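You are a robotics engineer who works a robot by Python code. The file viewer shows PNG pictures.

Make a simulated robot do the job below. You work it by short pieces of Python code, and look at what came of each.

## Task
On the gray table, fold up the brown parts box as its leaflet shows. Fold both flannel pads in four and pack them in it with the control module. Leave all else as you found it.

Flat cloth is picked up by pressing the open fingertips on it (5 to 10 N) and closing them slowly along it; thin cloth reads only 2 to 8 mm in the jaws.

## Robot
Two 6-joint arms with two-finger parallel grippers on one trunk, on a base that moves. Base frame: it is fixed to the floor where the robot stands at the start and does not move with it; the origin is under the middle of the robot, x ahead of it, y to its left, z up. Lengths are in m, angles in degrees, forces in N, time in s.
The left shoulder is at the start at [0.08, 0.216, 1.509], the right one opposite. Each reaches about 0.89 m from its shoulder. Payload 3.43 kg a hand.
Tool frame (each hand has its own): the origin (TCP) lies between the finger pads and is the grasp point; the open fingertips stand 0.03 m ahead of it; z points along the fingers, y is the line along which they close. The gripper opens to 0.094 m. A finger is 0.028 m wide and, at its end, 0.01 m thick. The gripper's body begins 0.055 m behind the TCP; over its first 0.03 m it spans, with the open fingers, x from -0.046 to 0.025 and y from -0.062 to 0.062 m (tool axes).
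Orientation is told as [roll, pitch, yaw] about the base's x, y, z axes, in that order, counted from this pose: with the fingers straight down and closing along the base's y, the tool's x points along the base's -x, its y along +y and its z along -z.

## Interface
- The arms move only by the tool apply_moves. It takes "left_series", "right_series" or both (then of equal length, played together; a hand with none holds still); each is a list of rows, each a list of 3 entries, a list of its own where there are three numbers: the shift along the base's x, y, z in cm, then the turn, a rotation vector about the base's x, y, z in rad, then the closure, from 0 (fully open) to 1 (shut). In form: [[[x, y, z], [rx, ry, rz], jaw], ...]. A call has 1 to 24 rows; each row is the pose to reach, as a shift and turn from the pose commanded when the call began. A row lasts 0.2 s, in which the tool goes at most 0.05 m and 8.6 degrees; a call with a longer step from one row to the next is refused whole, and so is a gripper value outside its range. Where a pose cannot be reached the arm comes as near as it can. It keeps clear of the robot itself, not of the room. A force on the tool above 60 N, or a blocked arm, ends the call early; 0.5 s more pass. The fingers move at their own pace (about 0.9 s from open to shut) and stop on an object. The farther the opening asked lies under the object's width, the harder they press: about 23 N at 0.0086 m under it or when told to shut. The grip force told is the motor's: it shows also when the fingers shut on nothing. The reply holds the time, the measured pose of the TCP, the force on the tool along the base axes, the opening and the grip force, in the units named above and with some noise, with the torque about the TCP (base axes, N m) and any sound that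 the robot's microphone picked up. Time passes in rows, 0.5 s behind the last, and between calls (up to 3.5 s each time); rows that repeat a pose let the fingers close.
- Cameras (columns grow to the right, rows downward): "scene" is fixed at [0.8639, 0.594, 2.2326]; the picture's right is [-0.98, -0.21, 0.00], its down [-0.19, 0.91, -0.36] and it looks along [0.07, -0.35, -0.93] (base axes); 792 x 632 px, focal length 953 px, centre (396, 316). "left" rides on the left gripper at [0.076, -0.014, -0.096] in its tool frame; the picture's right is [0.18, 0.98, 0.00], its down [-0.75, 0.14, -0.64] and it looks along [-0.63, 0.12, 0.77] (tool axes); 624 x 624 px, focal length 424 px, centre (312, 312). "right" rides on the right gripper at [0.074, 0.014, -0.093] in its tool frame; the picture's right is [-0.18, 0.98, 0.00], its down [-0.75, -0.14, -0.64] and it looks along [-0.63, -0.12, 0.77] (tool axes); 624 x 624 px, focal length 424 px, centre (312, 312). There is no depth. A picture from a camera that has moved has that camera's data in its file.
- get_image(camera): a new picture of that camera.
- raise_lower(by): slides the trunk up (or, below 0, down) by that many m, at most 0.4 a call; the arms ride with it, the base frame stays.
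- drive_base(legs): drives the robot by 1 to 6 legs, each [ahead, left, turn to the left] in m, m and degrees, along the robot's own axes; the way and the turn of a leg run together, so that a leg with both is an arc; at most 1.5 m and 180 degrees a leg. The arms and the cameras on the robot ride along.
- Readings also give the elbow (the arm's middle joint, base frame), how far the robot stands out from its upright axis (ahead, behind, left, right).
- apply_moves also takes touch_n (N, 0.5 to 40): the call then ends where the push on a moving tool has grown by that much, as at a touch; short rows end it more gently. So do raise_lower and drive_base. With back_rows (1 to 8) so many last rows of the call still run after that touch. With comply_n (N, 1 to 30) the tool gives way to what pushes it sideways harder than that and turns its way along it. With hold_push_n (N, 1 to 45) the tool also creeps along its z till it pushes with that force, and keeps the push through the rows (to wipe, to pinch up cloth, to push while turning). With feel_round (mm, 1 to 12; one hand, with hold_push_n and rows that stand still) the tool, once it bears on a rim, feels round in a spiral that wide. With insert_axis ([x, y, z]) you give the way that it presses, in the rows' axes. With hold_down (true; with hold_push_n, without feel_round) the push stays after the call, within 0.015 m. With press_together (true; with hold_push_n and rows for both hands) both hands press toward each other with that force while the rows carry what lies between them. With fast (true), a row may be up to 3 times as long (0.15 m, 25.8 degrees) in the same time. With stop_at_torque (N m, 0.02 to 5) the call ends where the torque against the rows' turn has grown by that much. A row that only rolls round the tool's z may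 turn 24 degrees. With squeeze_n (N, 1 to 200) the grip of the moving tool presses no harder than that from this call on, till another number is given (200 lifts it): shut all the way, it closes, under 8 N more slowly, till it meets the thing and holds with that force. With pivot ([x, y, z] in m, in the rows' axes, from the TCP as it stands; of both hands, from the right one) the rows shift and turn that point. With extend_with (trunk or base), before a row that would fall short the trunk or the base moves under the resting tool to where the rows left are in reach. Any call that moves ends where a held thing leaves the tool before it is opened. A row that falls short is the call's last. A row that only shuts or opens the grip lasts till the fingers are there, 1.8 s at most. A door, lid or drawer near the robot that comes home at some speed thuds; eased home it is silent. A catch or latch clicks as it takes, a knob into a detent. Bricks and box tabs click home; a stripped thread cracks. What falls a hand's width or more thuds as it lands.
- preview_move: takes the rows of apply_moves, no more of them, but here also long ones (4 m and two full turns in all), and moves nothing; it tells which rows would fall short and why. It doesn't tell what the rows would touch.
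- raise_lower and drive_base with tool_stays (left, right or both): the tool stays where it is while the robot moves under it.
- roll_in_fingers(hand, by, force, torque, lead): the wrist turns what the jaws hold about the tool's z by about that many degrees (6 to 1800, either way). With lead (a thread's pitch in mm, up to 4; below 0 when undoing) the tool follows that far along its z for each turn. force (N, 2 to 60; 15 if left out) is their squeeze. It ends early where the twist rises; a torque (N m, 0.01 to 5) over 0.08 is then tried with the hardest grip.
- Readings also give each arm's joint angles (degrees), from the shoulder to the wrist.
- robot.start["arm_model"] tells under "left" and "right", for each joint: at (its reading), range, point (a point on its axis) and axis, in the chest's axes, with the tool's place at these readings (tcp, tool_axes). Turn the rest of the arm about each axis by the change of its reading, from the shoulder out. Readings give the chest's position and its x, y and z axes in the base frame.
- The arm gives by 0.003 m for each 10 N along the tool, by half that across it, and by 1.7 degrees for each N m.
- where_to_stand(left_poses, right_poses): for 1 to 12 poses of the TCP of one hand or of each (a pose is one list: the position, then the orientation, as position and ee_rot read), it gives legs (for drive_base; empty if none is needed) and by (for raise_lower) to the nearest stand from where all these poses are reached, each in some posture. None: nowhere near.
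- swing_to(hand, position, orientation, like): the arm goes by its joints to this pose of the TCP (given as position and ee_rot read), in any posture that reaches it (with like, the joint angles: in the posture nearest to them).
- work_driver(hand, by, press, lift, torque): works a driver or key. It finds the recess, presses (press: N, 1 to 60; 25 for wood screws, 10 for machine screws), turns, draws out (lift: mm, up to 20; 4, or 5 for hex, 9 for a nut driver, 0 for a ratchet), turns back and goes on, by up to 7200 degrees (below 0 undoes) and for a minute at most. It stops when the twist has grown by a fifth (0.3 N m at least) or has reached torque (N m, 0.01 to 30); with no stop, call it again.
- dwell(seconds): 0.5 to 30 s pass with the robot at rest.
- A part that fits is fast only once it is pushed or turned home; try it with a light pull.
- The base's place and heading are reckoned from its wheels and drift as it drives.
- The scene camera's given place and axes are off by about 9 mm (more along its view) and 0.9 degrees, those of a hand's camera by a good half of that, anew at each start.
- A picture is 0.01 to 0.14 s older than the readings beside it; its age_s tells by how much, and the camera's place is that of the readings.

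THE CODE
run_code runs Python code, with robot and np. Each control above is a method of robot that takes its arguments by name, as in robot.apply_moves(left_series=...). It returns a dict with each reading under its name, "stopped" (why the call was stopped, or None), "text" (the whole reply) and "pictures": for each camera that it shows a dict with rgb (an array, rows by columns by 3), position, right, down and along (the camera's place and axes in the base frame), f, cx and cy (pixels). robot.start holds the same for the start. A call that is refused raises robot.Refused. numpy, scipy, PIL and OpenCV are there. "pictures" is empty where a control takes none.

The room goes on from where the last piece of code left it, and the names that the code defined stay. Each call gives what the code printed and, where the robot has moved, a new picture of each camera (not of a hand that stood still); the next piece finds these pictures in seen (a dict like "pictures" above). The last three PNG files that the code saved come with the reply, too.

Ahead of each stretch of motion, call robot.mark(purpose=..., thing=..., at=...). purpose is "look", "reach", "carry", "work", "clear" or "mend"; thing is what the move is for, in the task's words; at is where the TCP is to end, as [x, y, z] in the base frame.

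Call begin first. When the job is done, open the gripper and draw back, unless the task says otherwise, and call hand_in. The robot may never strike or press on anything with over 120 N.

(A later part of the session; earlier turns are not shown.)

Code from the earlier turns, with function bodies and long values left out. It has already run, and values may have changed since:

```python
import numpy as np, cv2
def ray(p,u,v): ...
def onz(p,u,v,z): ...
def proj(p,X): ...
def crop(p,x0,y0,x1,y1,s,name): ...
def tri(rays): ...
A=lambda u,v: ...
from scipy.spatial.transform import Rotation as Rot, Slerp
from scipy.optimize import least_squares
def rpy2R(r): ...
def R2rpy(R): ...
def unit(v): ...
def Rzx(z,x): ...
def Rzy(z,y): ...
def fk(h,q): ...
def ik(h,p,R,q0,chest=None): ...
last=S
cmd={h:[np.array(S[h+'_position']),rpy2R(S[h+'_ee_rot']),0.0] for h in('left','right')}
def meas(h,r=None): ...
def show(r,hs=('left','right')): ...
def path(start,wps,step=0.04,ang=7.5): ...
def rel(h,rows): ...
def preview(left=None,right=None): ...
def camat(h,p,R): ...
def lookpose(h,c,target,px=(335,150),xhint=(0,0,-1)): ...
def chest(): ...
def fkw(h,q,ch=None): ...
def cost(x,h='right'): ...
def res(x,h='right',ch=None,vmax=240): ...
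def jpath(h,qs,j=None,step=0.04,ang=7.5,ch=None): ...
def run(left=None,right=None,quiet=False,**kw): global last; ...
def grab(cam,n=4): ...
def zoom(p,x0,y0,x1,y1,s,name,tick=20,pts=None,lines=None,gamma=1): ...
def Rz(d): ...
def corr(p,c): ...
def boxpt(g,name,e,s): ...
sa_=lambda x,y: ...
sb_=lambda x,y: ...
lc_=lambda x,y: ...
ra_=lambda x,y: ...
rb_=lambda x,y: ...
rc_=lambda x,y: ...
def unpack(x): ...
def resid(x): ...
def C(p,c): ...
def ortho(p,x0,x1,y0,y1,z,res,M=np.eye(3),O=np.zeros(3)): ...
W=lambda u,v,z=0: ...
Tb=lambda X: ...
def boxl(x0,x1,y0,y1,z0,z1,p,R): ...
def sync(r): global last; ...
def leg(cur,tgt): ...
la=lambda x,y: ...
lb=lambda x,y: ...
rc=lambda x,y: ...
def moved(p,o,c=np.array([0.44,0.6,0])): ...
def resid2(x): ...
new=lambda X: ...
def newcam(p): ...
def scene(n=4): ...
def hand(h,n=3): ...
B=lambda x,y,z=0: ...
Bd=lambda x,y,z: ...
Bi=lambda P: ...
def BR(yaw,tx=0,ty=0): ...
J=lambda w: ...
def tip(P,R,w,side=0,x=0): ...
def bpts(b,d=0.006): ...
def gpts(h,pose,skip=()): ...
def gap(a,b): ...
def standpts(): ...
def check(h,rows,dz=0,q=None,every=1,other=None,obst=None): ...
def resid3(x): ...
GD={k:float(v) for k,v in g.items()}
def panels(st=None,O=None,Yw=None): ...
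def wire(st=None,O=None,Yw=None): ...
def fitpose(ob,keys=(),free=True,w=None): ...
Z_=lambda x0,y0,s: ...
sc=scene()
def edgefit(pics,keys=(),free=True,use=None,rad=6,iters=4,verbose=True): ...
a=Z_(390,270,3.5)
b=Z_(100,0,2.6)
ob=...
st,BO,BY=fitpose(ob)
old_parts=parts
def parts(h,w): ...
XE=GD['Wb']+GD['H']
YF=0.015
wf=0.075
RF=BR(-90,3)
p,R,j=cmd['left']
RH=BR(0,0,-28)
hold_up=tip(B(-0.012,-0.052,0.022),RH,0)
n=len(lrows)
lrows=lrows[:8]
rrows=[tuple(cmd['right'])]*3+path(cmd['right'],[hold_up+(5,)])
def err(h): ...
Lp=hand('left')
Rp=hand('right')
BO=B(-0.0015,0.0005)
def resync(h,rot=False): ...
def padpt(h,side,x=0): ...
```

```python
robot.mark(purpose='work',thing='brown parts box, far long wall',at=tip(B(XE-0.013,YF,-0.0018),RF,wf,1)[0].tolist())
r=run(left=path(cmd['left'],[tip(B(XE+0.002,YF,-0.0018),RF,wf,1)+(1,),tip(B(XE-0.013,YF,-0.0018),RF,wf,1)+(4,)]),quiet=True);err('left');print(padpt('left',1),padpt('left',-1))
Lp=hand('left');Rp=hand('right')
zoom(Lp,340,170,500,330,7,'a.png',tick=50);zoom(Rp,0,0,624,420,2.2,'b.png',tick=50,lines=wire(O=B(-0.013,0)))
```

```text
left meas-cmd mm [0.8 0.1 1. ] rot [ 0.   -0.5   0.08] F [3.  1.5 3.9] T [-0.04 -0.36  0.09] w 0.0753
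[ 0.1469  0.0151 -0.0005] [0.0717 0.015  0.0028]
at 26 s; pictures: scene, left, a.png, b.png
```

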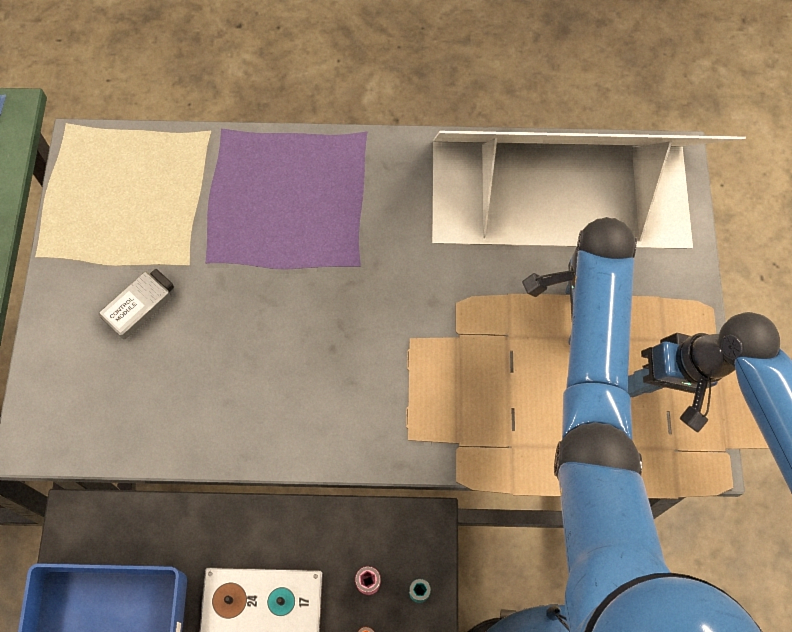

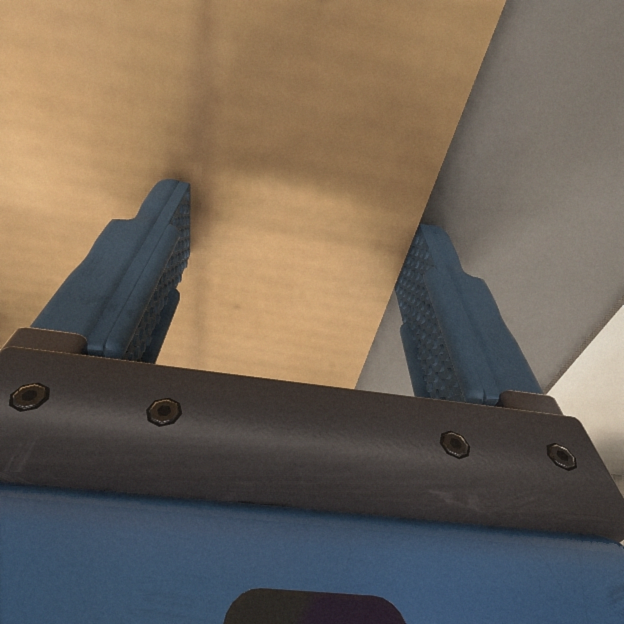

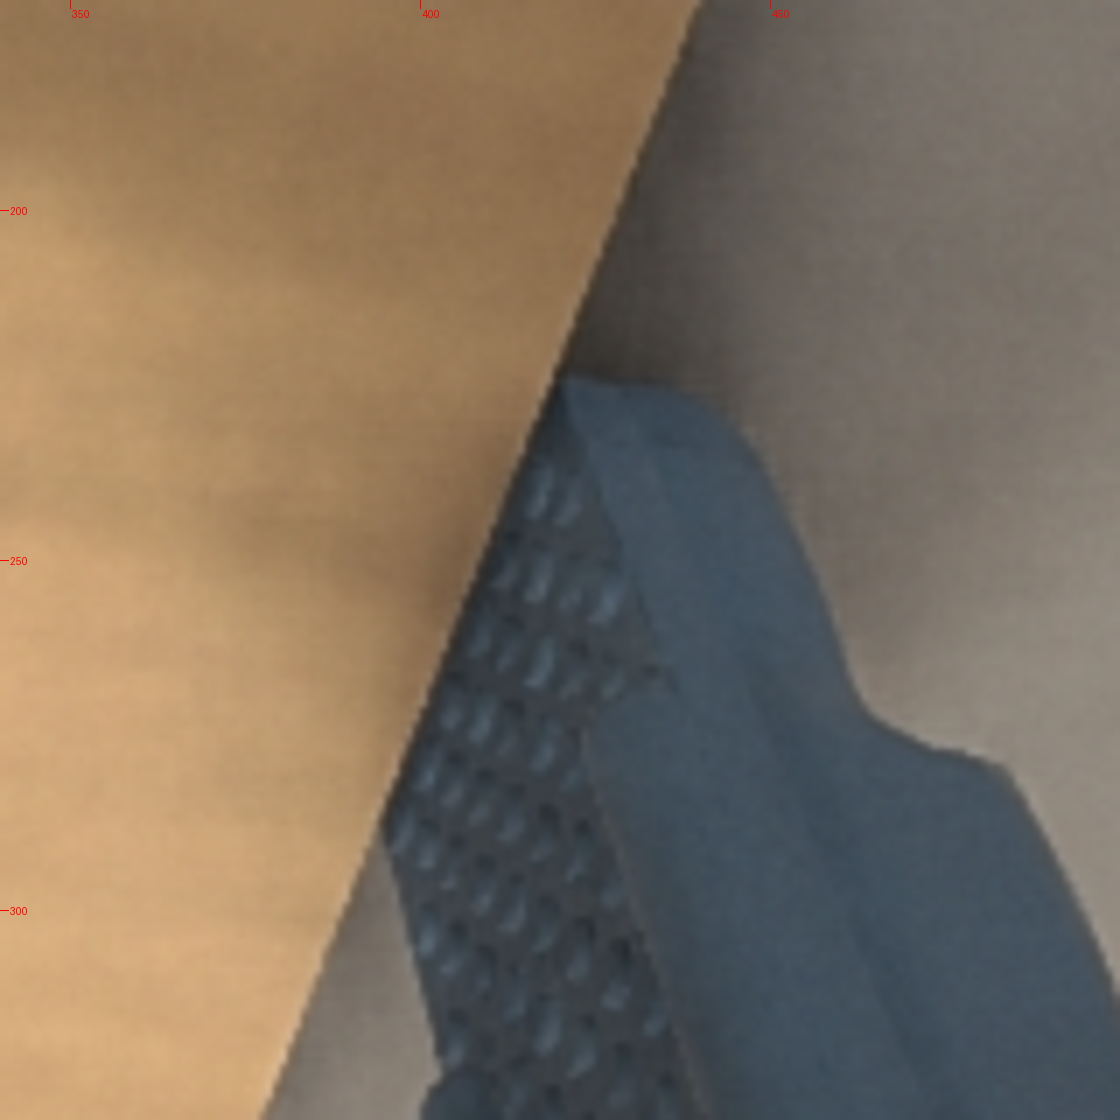

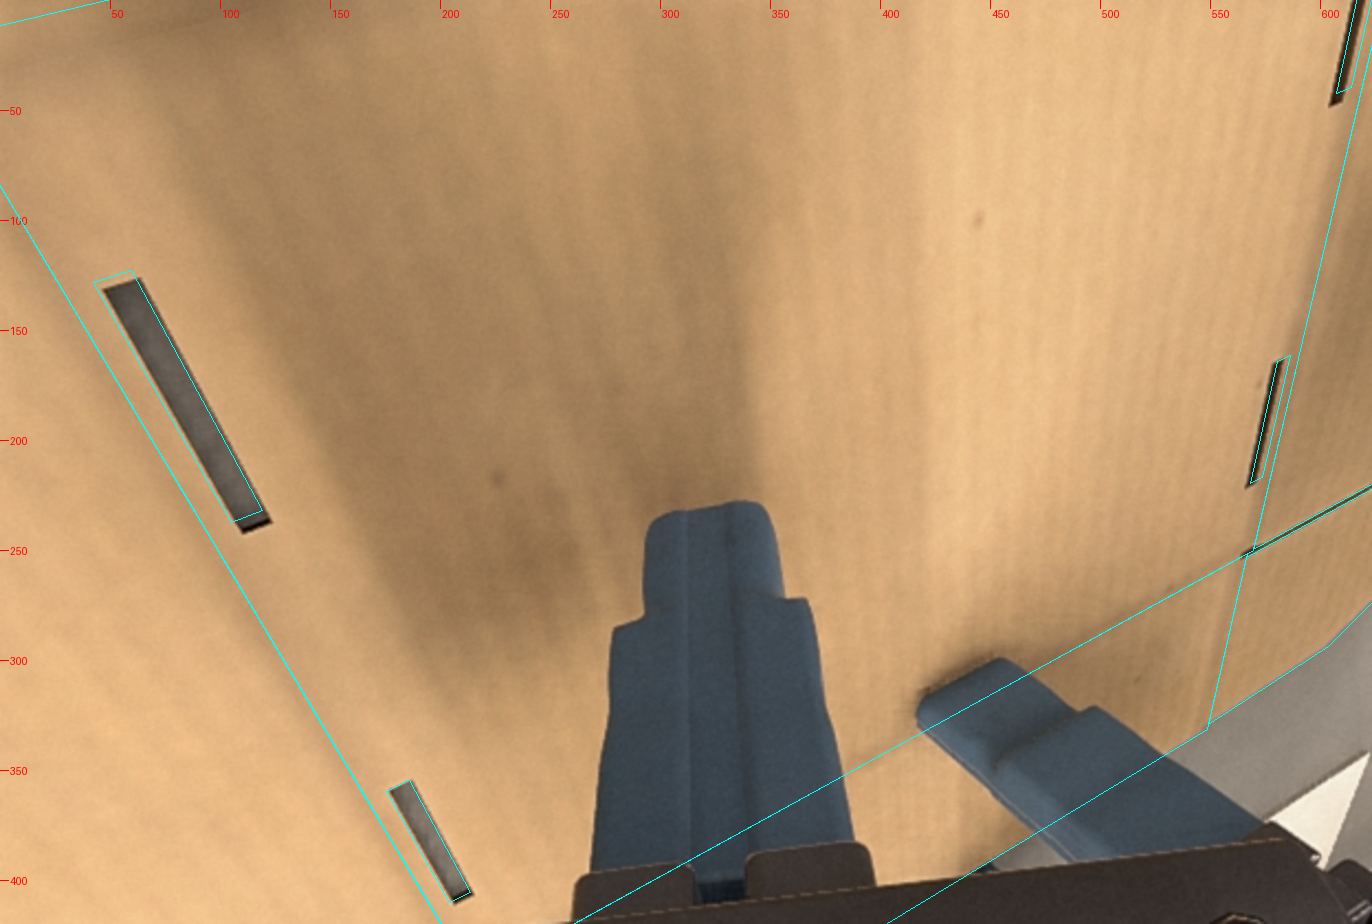

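```python
BO=B(-0.0117,0)
hold=tip(B(0,-0.052,-0.0005),RH,0)
robot.mark(purpose='work',thing='brown parts box, hold its floor down',at=hold[0].tolist())
r=run(right=path(cmd['right'],[tip(B(0,-0.052,0.008),RH,0)+(1,),hold+(3,)]),quiet=True);err('right');print(padpt('right',0))
```

```text
right meas-cmd mm [-0.1  0.1  5.4] rot [ 0.1  -0.1  -0.12] F [-0.2 -2.5  9. ] T [0.33 0.06 0.02] w 0.0
[-0.     -0.0519  0.0049]
at 27 s; pictures: scene, right
```

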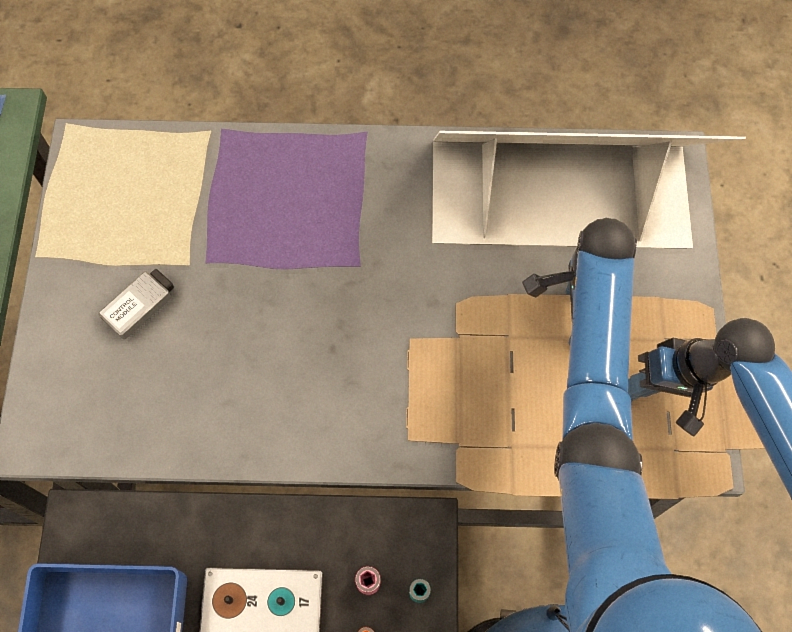

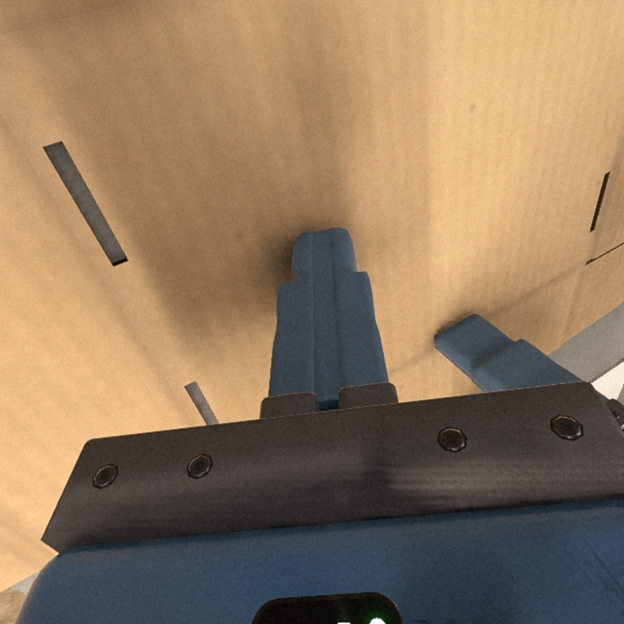

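```python
Wb,H=GD['Wb'],GD['H']
RF=BR(-90,4.2)
def wallpt(sx,th,r,y,pre=0,dz=-0.002):
    t=np.radians(th);return B(sx*(Wb+r*np.cos(t)-pre),y,0.001+r*np.sin(t)+dz)
lrows=[tip(wallpt(1,0,H,YF,0.002,-0.0025),RF,wf,1),tip(wallpt(1,0,H,YF,0.005,-0.0022),RF,wf,1),tip(wallpt(1,0,H,YF,0.005,-0.002),RF,wf,1)]
for th in(1.5,4,8,13,19,26,34,42,50): lrows.append(tip(wallpt(1,th,H,YF,0.005+0.002*th/50),RF,wf,1))
hold=tip(B(0,-0.052,-0.0035),RH,0)
robot.mark(purpose='work',thing='brown parts box, far long wall',at=lrows[-1][0].tolist())
r=run(lrows,[hold],quiet=True);print(r['stopped']);err('left');err('right');print(padpt('left',1))
```

```text
None
left meas-cmd mm [-2.4 -1.1  1.3] rot [-0.   -0.2  -0.32] F [0.8 0.1 0.9] T [ 0.12  0.21 -0.02] w 0.0747
right meas-cmd mm [-1.  -0.6  7.7] rot [ 0.3  -0.1   0.08] F [-3.6 -3.  14.8] T [ 0.41  0.08 -0.04] w 0.0
[0.124  0.0137 0.0545]
at 30 s; pictures: scene, left
```

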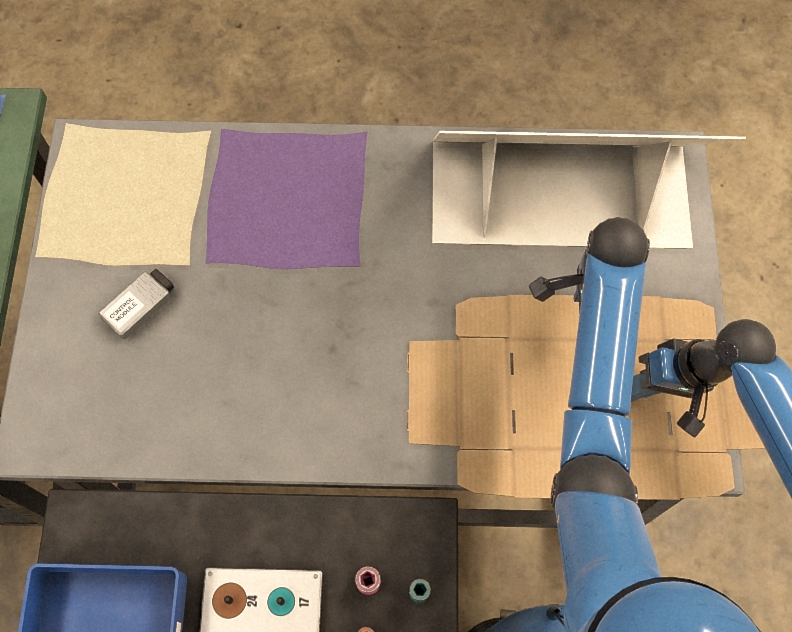

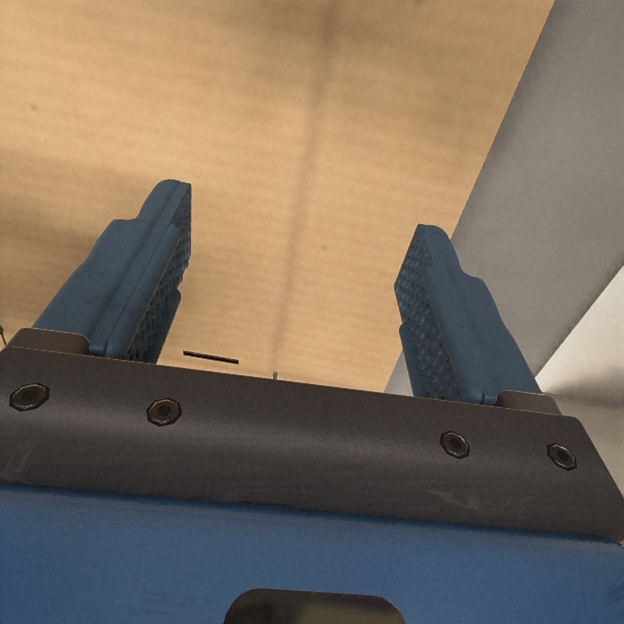

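```python
Lp=hand('left');Rp=hand('right');sc=scene()
zoom(Lp,0,0,624,420,2.2,'a.png',tick=50,lines=wire());zoom(Rp,0,0,624,420,2.2,'b.png',tick=50,lines=wire());zoom(sc,390,270,792,510,3.5,'c.png',tick=50,lines=wire())
```

```text
at 30 s; pictures: a.png, b.png, c.png
```

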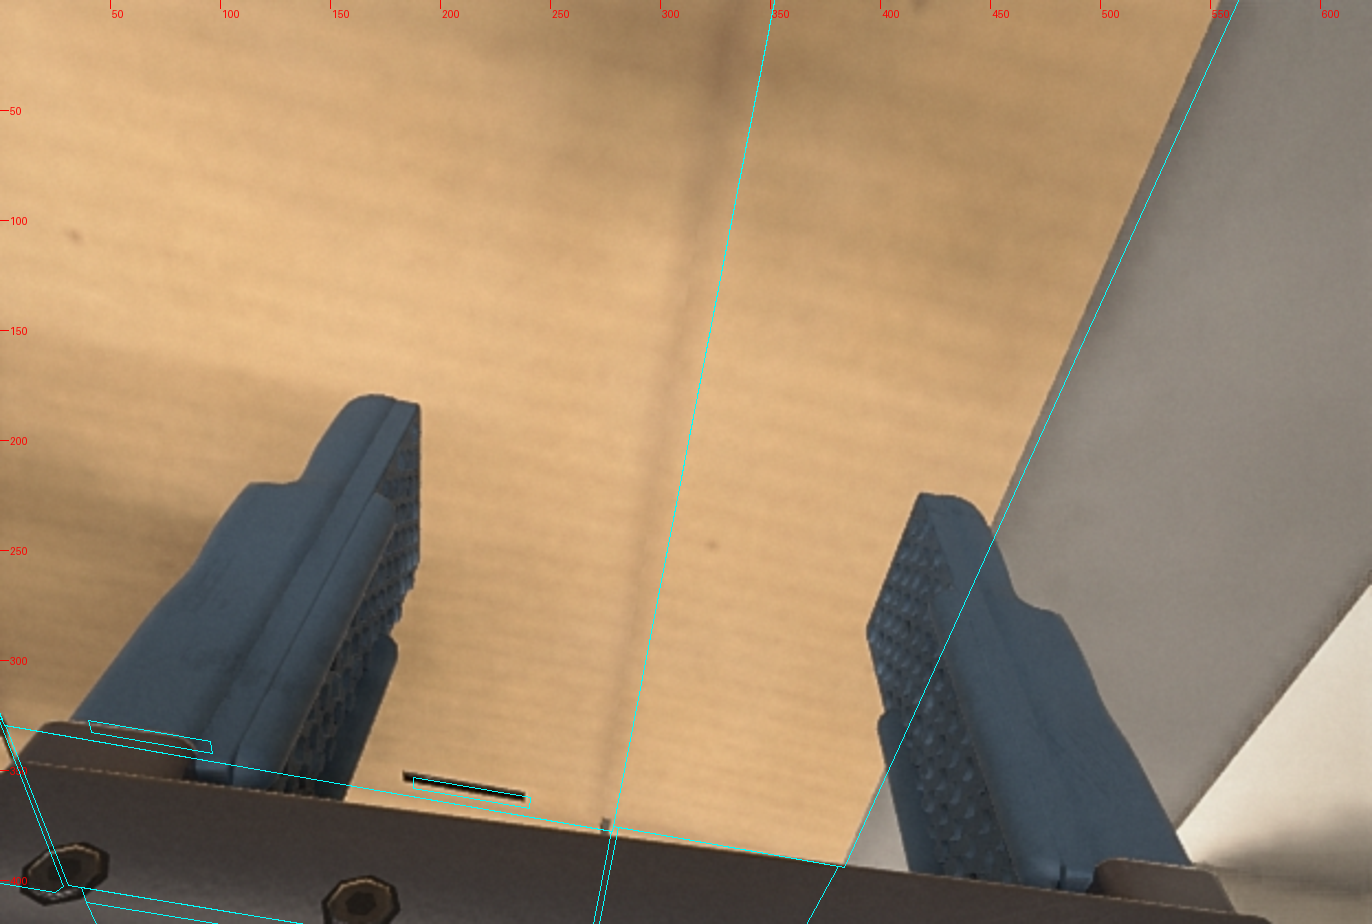

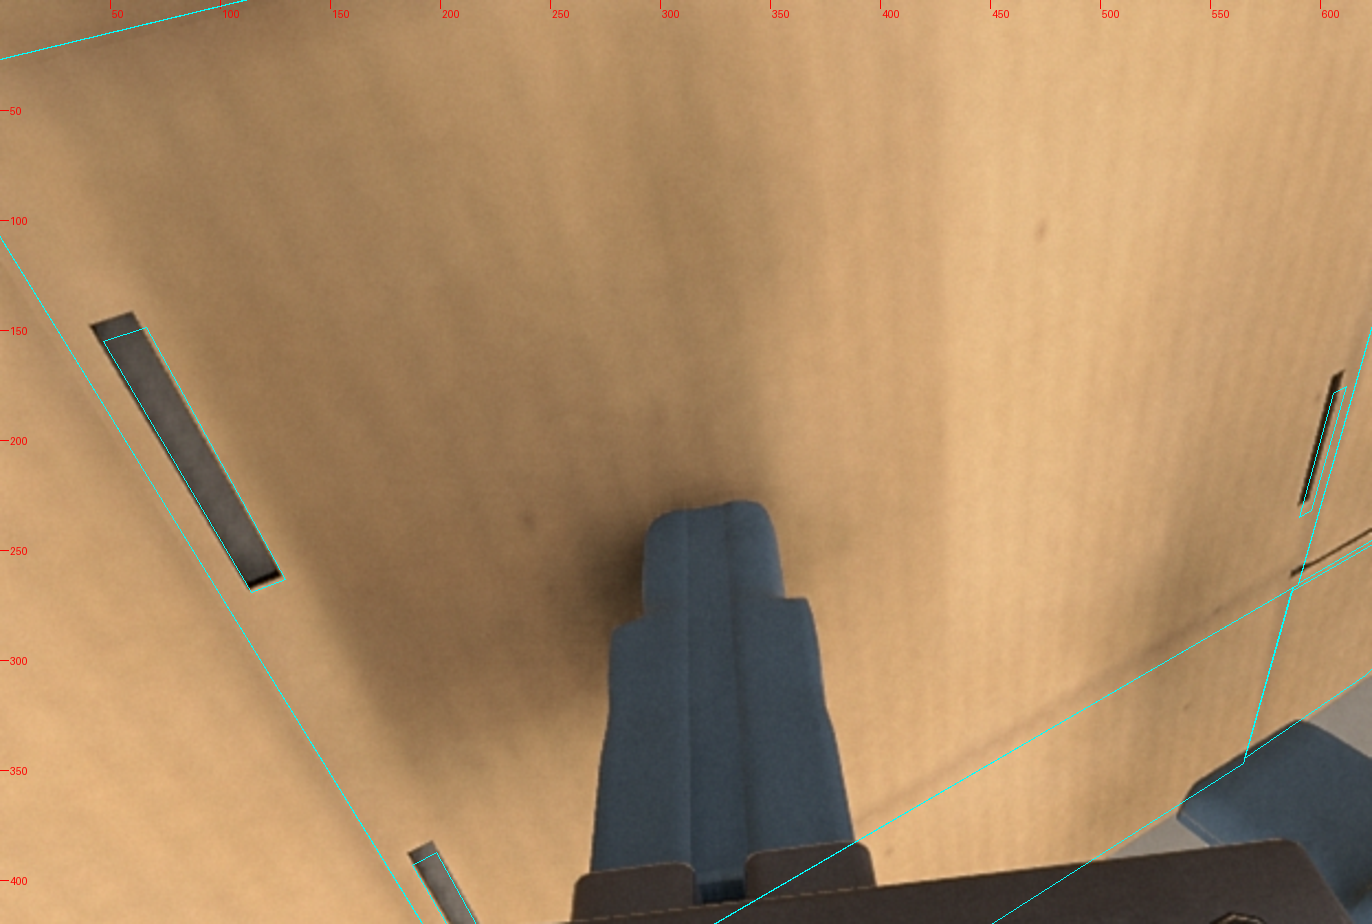

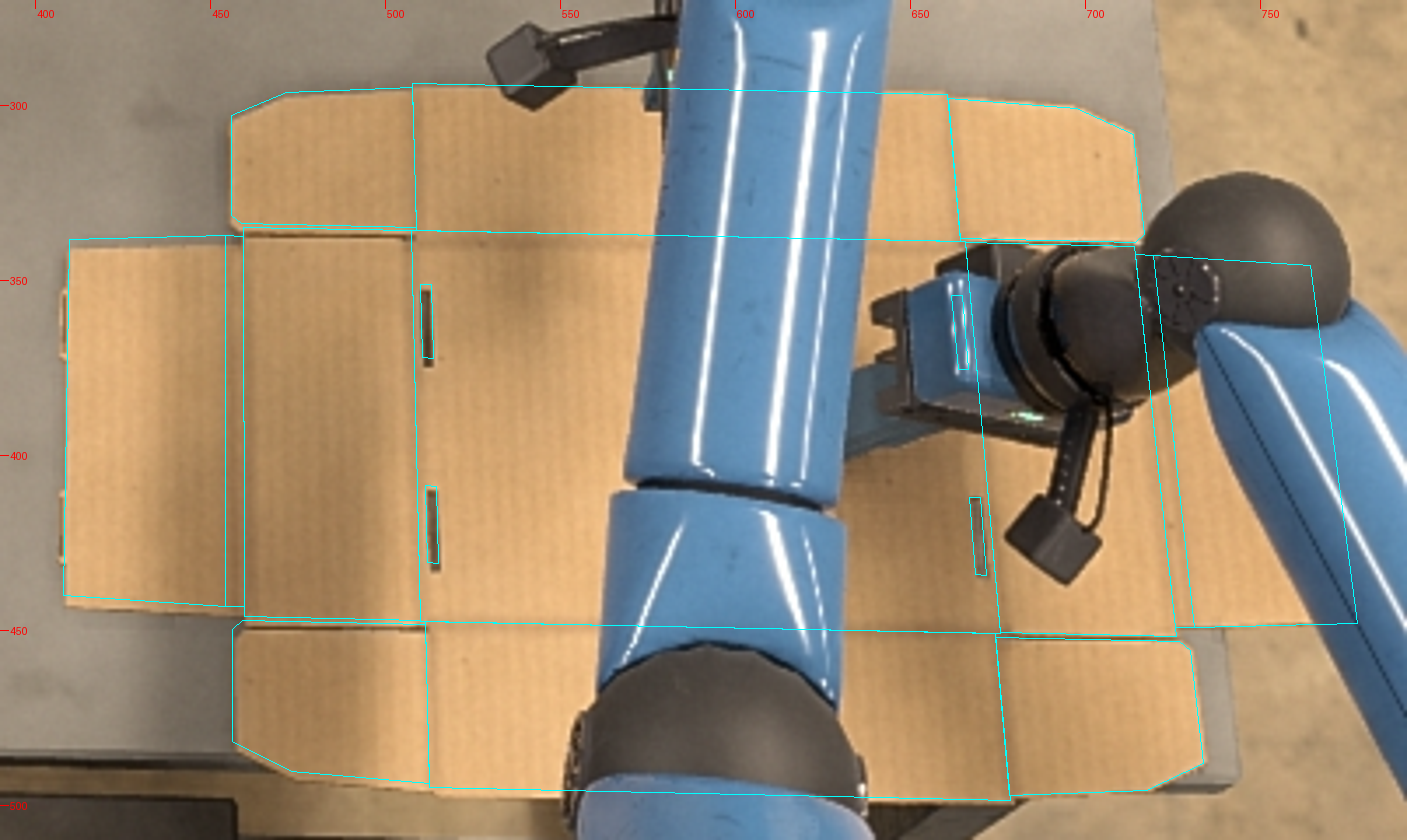

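```python
def fitpose(ob,keys=(),free=True,w=None):
    "ob: (picture, panel, corner index / None for its middle / (i,j) for a point on that edge, (u,v))"
    def mk(x): 
        s_=dict(st);s_.update(zip(keys,x[3:]));return s_,BO+[x[0],x[1],0],BY+x[2]
    def f(x):
        P=panels(*mk(x));r=[]
        for p,k,i,uv in ob:
            if isinstance(i,tuple):
                n=np.cross(P[k][i[0]]-p['position'],P[k][i[1]]-p['position']);n/=np.hypot(n@p['right'],n@p['down'])
                r.append(n@(p['along']*p['f']+p['right']*(uv[0]-p['cx'])+p['down']*(uv[1]-p['cy'])))
            else: r+=list(proj(p,P[k].mean(0) if i is None else P[k][i])-uv)
        return np.r_[r,(x[:3]*[1000,1000,3])*(0.001 if free is True else 100 if free is False else free)]
    s_=least_squares(f,np.r_[0,0,0,[st[k] for k in keys]],x_scale=[.001,.001,.3]+[1]*len(keys))
    print('res',s_.fun[:-3].round(1),'move',Rz(BY).T@np.r_[s_.x[:2],0],s_.x[2].round(2),{k:round(float(v),1) for k,v in zip(keys,s_.x[3:])})
    return mk(s_.x)
a=Z_(0,0,2.2);c=Z_(390,270,3.5)
ob=[(Lp,'wF',(1,2),a(1221,0)),(Lp,'wF',(1,2),a(992,520)),(Lp,'wF',(1,2),a(848,862)),(Lp,'wF',(0,3),a(720,50)),(Lp,'wF',(0,3),a(640,570)),(Lp,'slot1-1',None,a(464,786)),
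 (Rp,'slot-1-1',None,a(200,458)),(Rp,'slot11',None,a(1321,439)),(Rp,'wF',3,a(1292,574)),
 (sc,'slot11',None,c(427,329)),(sc,'slot-11',None,c(434,533)),(sc,'slot-1-1',None,c(979,537)),(sc,'iL',2,c(70,250)),(sc,'iL',1,c(65,605)),(sc,'eFL',3,c(233,118)),(sc,'eFR',3,c(1135,132))]
_=fitpose(ob,['wF'])
zoom(Lp,0,0,624,420,2.2,'a.png',tick=50,lines=wire(*_))
```

```text
res [ 0.  -1.2  0.7 -7.4 -3.7 -0.5  1.7 -4.  -2.   3.7 -1.8  3.9 -1.8 -0.4  0.9 -0.3  0.8  0.   1.4 -1.   1.1 -0.2  1.8 -1.4  1.7 -0.4  0.5] move [-0.0038  0.0003  0.    ] 0.62 {'wF': 5.5}
at 30 s; pictures: a.png
```

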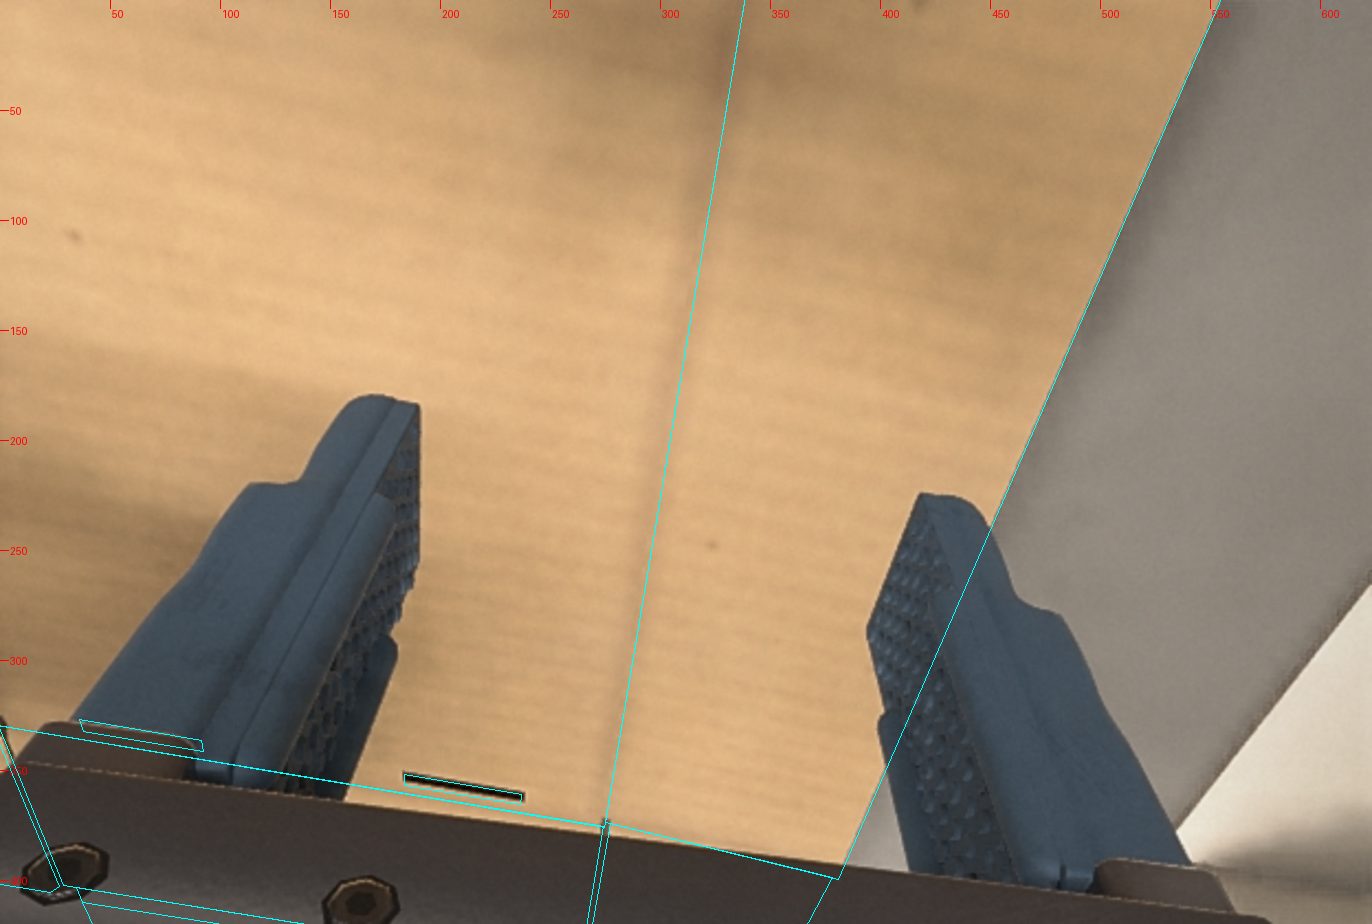

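```python
st,BO,BY=_;BO=B(0.0005,0);resync('left')
def edgepose(sx,th,phi,ov,y,pre,w,r=None,yaw=-90):
    "the outer pad meets the wall's edge ov above its tip; the hand leans outward by phi"
    R=BR(yaw,sx*phi);t=np.radians(th);r=H if r is None else r
    P=B(sx*(Wb+r*np.cos(t)-pre),y,0.0005+r*np.sin(t))+ov*R[:,2]
    return tip(P,R,w,sx if yaw<0 else -sx)
wf=0.06
a0=edgepose(1,4.5,10,0.0058,YF,-0.008,wf)
lrows=path(cmd['left'],[(a0[0]+[0,0,0.022],a0[1],a0[2],3),a0+(2,),edgepose(1,4.5,10,0.0058,YF,0.0,wf)+(2,),edgepose(1,4.5,10,0.0058,YF,0.004,wf)+(1,)])
for th,phi,ov,pre in((8,11,.006,.005),(14,13,.006,.005),(22,15,.007,.005),(31,17,.009,.005),(41,18,.012,.004),(52,16,.016,.003),(64,12,.021,.002),(77,7,.026,.002),(90,3,.03,.002)):
    lrows.append(edgepose(1,th,phi,ov,YF,pre,wf))
check('left',lrows,every=2,other=tuple(cmd['right']));preview(lrows)
print([Bi(p+R@[0,wf/2,.03]).round(4).tolist() for p,R,j in lrows])
```

```text
0 [0.1086 0.0134 0.077 ] q[  -6.   34.   62.    1. -102.  -82.] e0.000 stand0.123 other(0.055, 'F-', 'body')
2 [0.1411 0.015  0.0571] q[ -5.  47.  34.   1. -91. -83.] e0.000 stand0.073 other(0.084, 'body', 'body')
4 [0.1411 0.015  0.0351] q[ -5.  51.  20.   1. -82. -83.] e0.000 stand0.069 other(0.08, 'body', 'body')
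6 [0.1331 0.015  0.0351] q[ -5.  46.  31.   1. -87. -83.] e0.000 stand0.077 other(0.073, 'body', 'body')
8 [0.1281 0.015  0.0396] q[ -5.  45.  34.   1. -90. -83.] e0.000 stand0.078 other(0.07, 'body', 'body')
10 [0.1255 0.015  0.0569] q[ -5.  48.  31.   2. -94. -83.] e0.000 stand0.067 other(0.075, 'F-', 'body')
12 [0.1144 0.015  0.0732] q[  -5.   46.   37.    2. -101.  -83.] e0.000 stand0.07 other(0.064, 'F-', 'body')
14 [0.0895 0.015  0.0789] q[  -6.   34.   61.    2. -107.  -82.] e0.000 stand0.12 other(0.05, 'F-', 'body')
16 [0.0561 0.015  0.0726] q[  -7.   22.   80.    1. -105.  -81.] e0.000 stand0.186 other(0.036, 'blk', 'body')
every row is in reach
[[0.1352, 0.0132, 0.044], [0.1503, 0.0141, 0.0331], [0.1654, 0.015, 0.0223], [0.1654, 0.015, 0.0113], [0.1654, 0.015, 0.0003], [0.1614, 0.015, 0.0003], [0.1574, 0.015, 0.0003], [0.1534, 0.015, 0.0003], [0.1518, 0.015, 0.0044], [0.1502, 0.015, 0.0117], [0.1467, 0.015, 0.0202], [0.1409, 0.015, 0.0282], [0.1336, 0.015, 0.0354], [0.1241, 0.015, 0.0407], [0.1126, 0.015, 0.0433], [0.0988, 0.015, 0.0434], [0.0845, 0.015, 0.0411]]
at 30 s; pictures: scene
```

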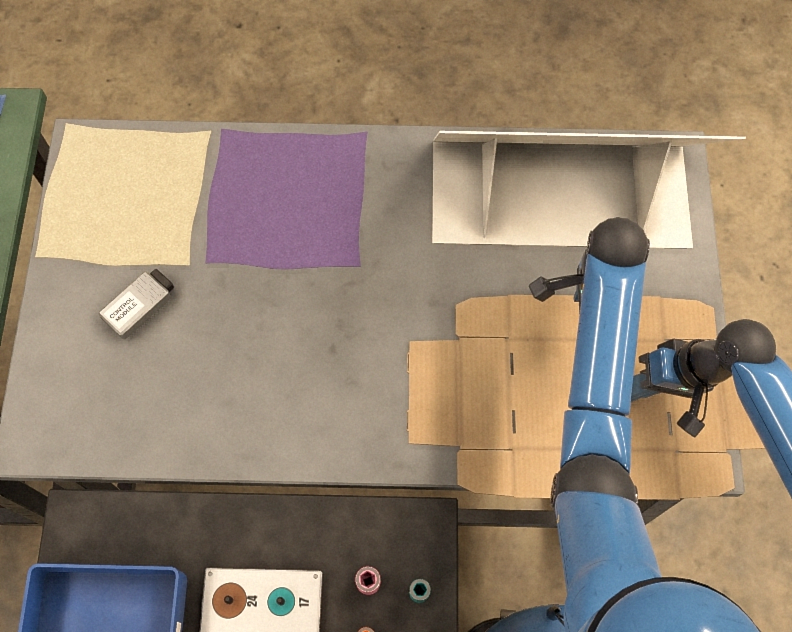

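```python
a0=edgepose(1,4.5,8,0.006,YF,-0.007,wf)
lrows=path(cmd['left'],[(a0[0]+[0,0,0.022],a0[1],a0[2],3),a0+(2,),edgepose(1,4.5,8,0.006,YF,0.0,wf)+(2,),edgepose(1,4.5,8,0.006,YF,0.004,wf)+(1,)])
for th,phi,ov,pre in((8,10,.006,.005),(14,13,.0065,.005),(22,15,.0075,.005),(31,17,.009,.005),(41,18,.012,.004)):
    lrows.append(edgepose(1,th,phi,ov,YF,pre,wf))
robot.mark(purpose='work',thing='brown parts box, far long wall',at=lrows[-1][0].tolist())
r=run(lrows,quiet=True);print(r['stopped']);err('left');err('right');print(padpt('left',1),r['chest position'])
```

```text
None
left meas-cmd mm [5.  0.8 1.7] rot [-0.1  -1.2   0.06] F [11.4  1.1  2.9] T [ 0.31 -0.12  0.18] w 0.0616
right meas-cmd mm [-1.5 -0.6  7.6] rot [0.3  0.2  0.28] F [-7.3 -2.6 15.8] T [0.48 0.28 0.08] w 0.0
[0.1402 0.0158 0.0373] [0.4421, 0.6013, 1.4188]
at 33 s; pictures: scene, left
```

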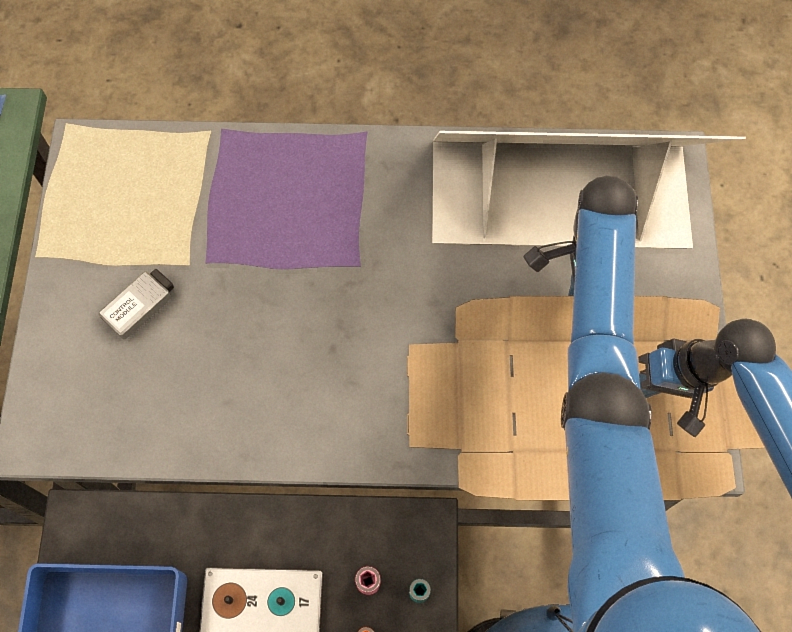

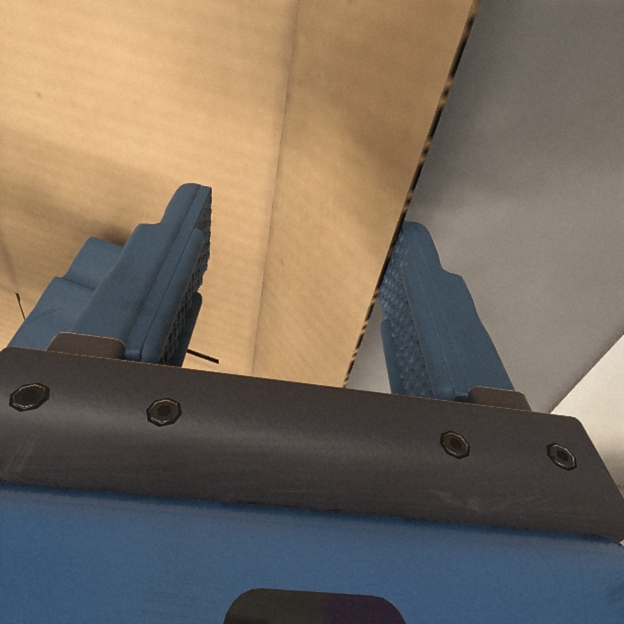

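```python
Lp=hand('left');Rp=hand('right');sc=scene()
st['wF']=37;Ot=B(-0.004,0)
zoom(Lp,0,0,624,420,2.2,'a.png',tick=50,lines=wire(O=Ot));zoom(Rp,0,0,624,420,2.2,'b.png',tick=50,lines=wire(O=Ot));zoom(sc,390,270,792,510,3.5,'c.png',tick=50)
```

```text
at 33 s; pictures: a.png, b.png, c.png
```

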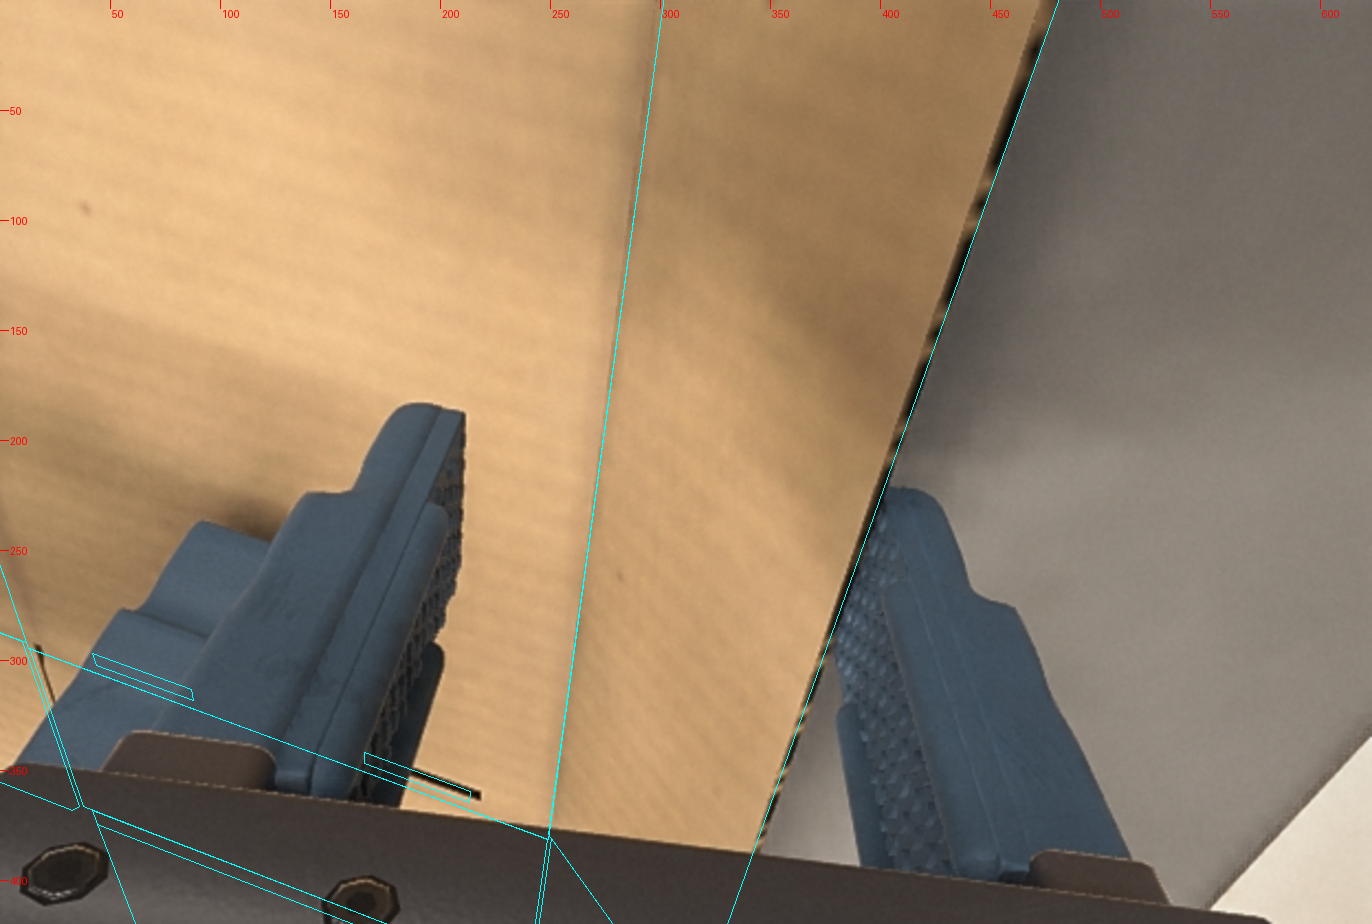

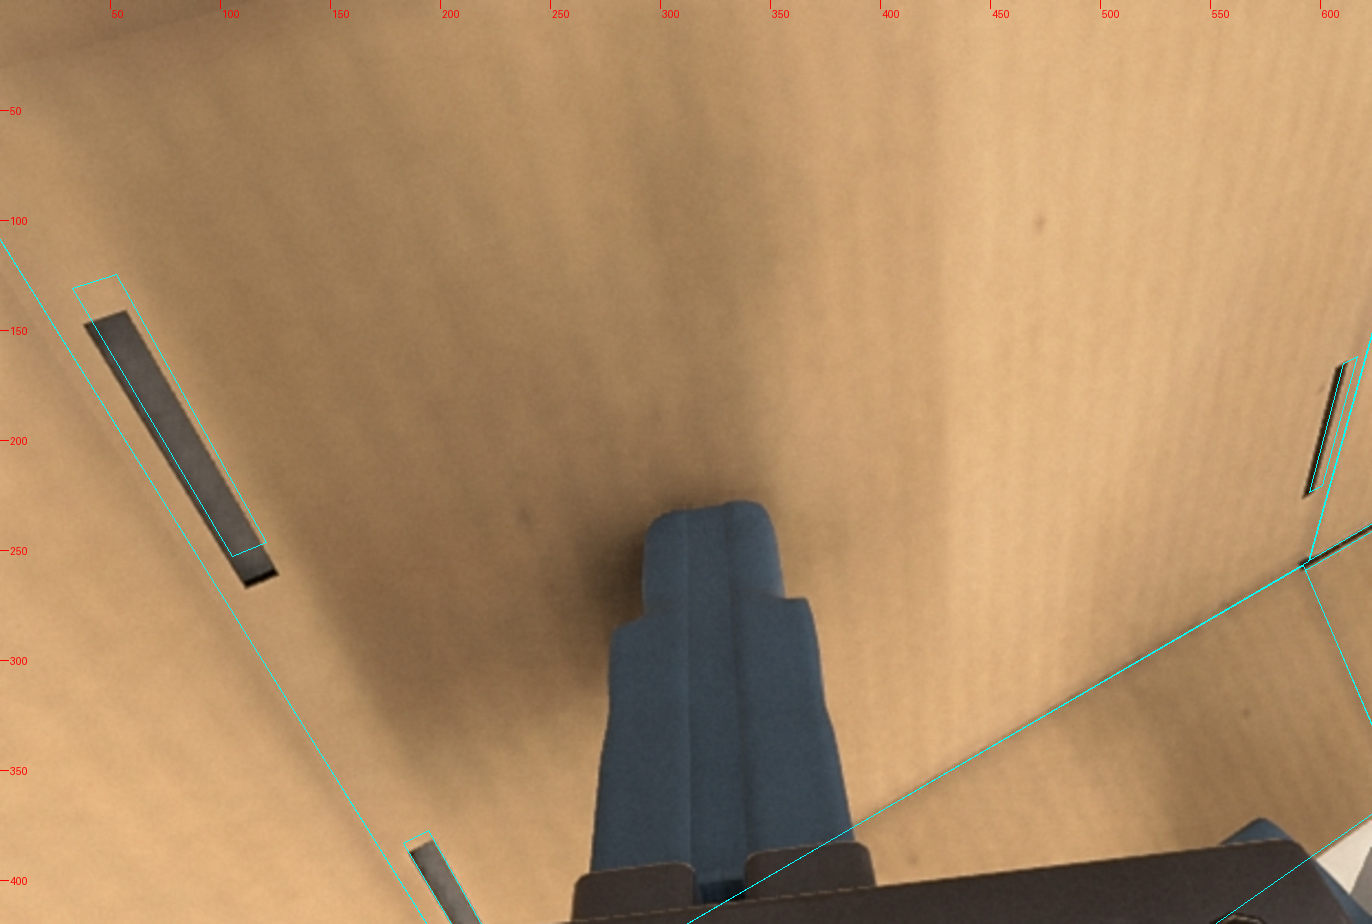

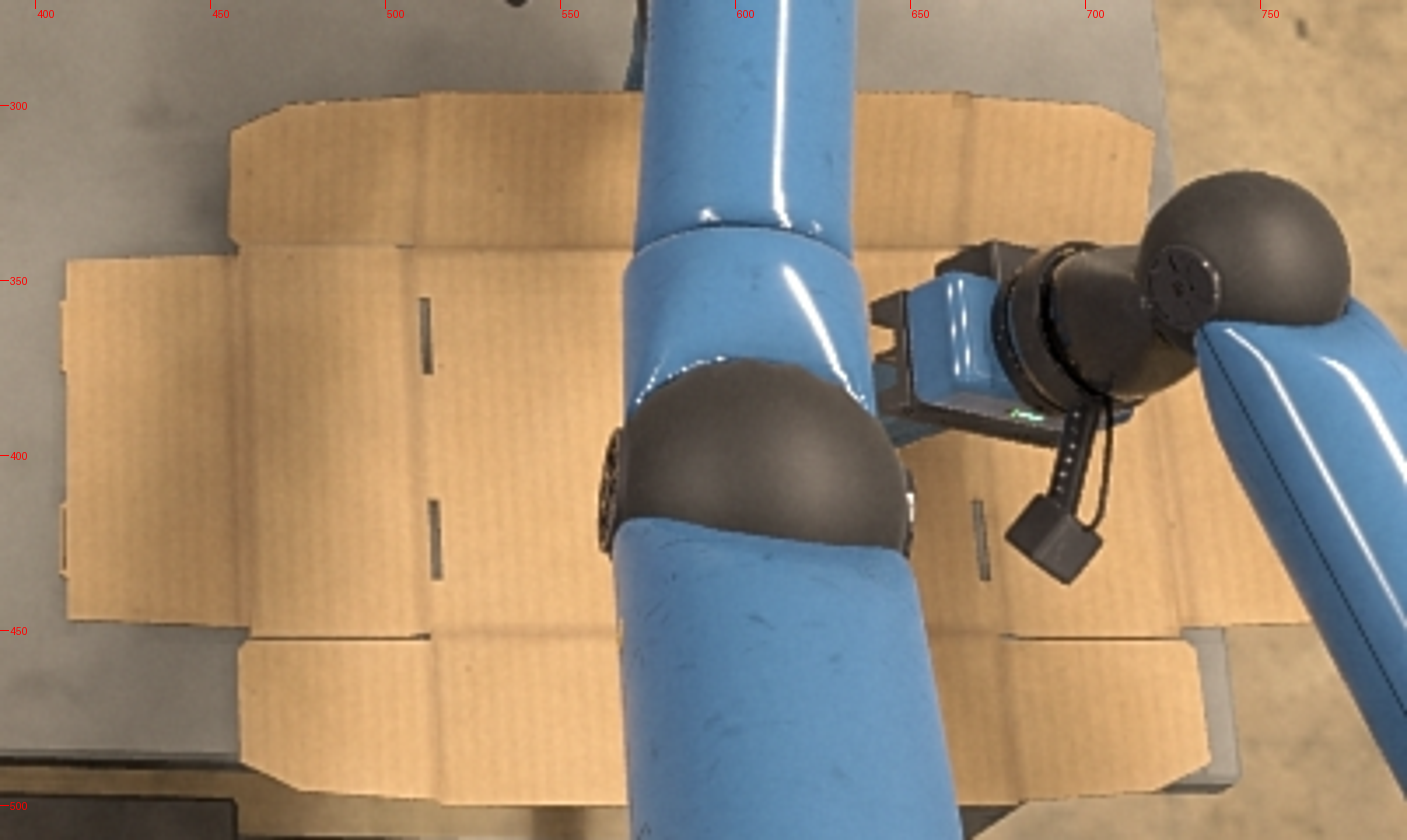

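```python
ob=[(Lp,'wF',(1,2),a(1045,0)),(Lp,'wF',(1,2),a(755,853)),(Lp,'wF',(0,3),a(645,100)),(Lp,'wF',(0,3),a(565,750)),
 (Rp,'slot-1-1',None,a(195,456)),(Rp,'slot11',None,a(1324,431)),(Rp,'wF',3,a(1301,564)),
 (sc,'slot11',None,c(426,335)),(sc,'slot-11',None,c(435,539)),(sc,'slot-1-1',None,c(981,540)),(sc,'iL',2,c(67,261)),(sc,'iL',1,c(68,619)),(sc,'eFL',3,c(231,131)),(sc,'eFR',3,c(1154,133))]
st,BO,BY=fitpose(ob,['wF'])
def facepose(sx,th,phi,r,y,w,pre=0.001,yaw=-90):
    R=BR(yaw,sx*phi);t=np.radians(th)
    P=B(sx*(Wb+r*np.cos(t)-pre*np.sin(t)),y,0.001+r*np.sin(t)+pre*np.cos(t))
    return tip(P,R,w,sx if yaw<0 else -sx)
lrows=[edgepose(1,46,18,.009,YF,.003,wf),edgepose(1,55,17,.010,YF,.002,wf),edgepose(1,65,16,.011,YF,.002,wf)]
for th,phi in((75,15),(85,14),(95,13),(104,12),(112,11),(118,10),(122,10)): lrows.append(facepose(1,th,phi,0.058,YF,wf))
hold=(cmd['right'][0]+[0,0,-0.002],cmd['right'][1],1.0)
def boxpts(st=None,only=None,skip=()):
    P=panels(st);out=[];nm=[]
    for k,v in P.items():
        if k.startswith('slot') or k in skip or (only and k not in only): continue
        for i in range(1,len(v)-1):
            n=max(2,int(max(np.linalg.norm(v[i]-v[0]),np.linalg.norm(v[i+1]-v[0]))/0.004))
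            for s_ in np.linspace(0,1,n):
                for t_ in np.linspace(0,1-s_,max(1,int(n*(1-s_))+1)): out.append(v[0]+(v[i]-v[0])*s_+(v[i+1]-v[0])*t_);nm.append(k)
    return np.array(out),nm
check('left',lrows,every=3,other=hold)
print(gap(gpts('right',hold),boxpts(dict(st,wF=125),only=('wF','eFR'))))
robot.mark(purpose='work',thing='brown parts box, far long wall',at=lrows[-1][0].tolist())
r=run(lrows,[hold],quiet=True);print(r['stopped']);err('left');err('right');print(padpt('left',1),r['chest position'])
```

```text
res [-0.2  0.4 -5.  -2.3 -3.  -1.1  4.1 -1.1  2.   0.4 -0.4  1.1 -0.2  1.1 -0.2  0.9 -0.7  0.8 -0.5  1.  -0.5  0.5  0.   0.1] move [-0.0023 -0.      0.    ] 0.63 {'wF': 39.7}
0 [0.112  0.015  0.0805] q[  -5.   44.   43.    2. -104.  -82.] e0.000 stand0.076 other(0.06, 'F-', 'body')
3 [0.0809 0.015  0.094 ] q[  -6.   34.   64.    2. -112.  -81.] e0.000 stand0.122 other(0.048, 'F-', 'body')
6 [0.05   0.015  0.0926] q[  -6.   26.   77.    2. -115.  -80.] e0.000 stand0.163 other(0.046, 'F-', 'body')
9 [0.0322 0.015  0.0844] q[  -7.   22.   82.    2. -114.  -80.] e0.000 stand0.187 other(0.039, 'blk', 'body')
(0.008, 'blk', 'wF')
None
left meas-cmd mm [0.9 0.4 1.9] rot [ 0.   -0.8   0.03] F [ 3.6 -0.2  5.1] T [ 0.03 -0.14  0.19] w 0.0602
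right meas-cmd mm [-1.6 -0.6  9.4] rot [ 0.4  -0.01  0.18] F [-5.5 -2.5 17.7] T [0.5  0.22 0.04] w 0.0
[0.058  0.0154 0.0519] [0.4414, 0.6024, 1.4188]
at 36 s; pictures: scene, left
```

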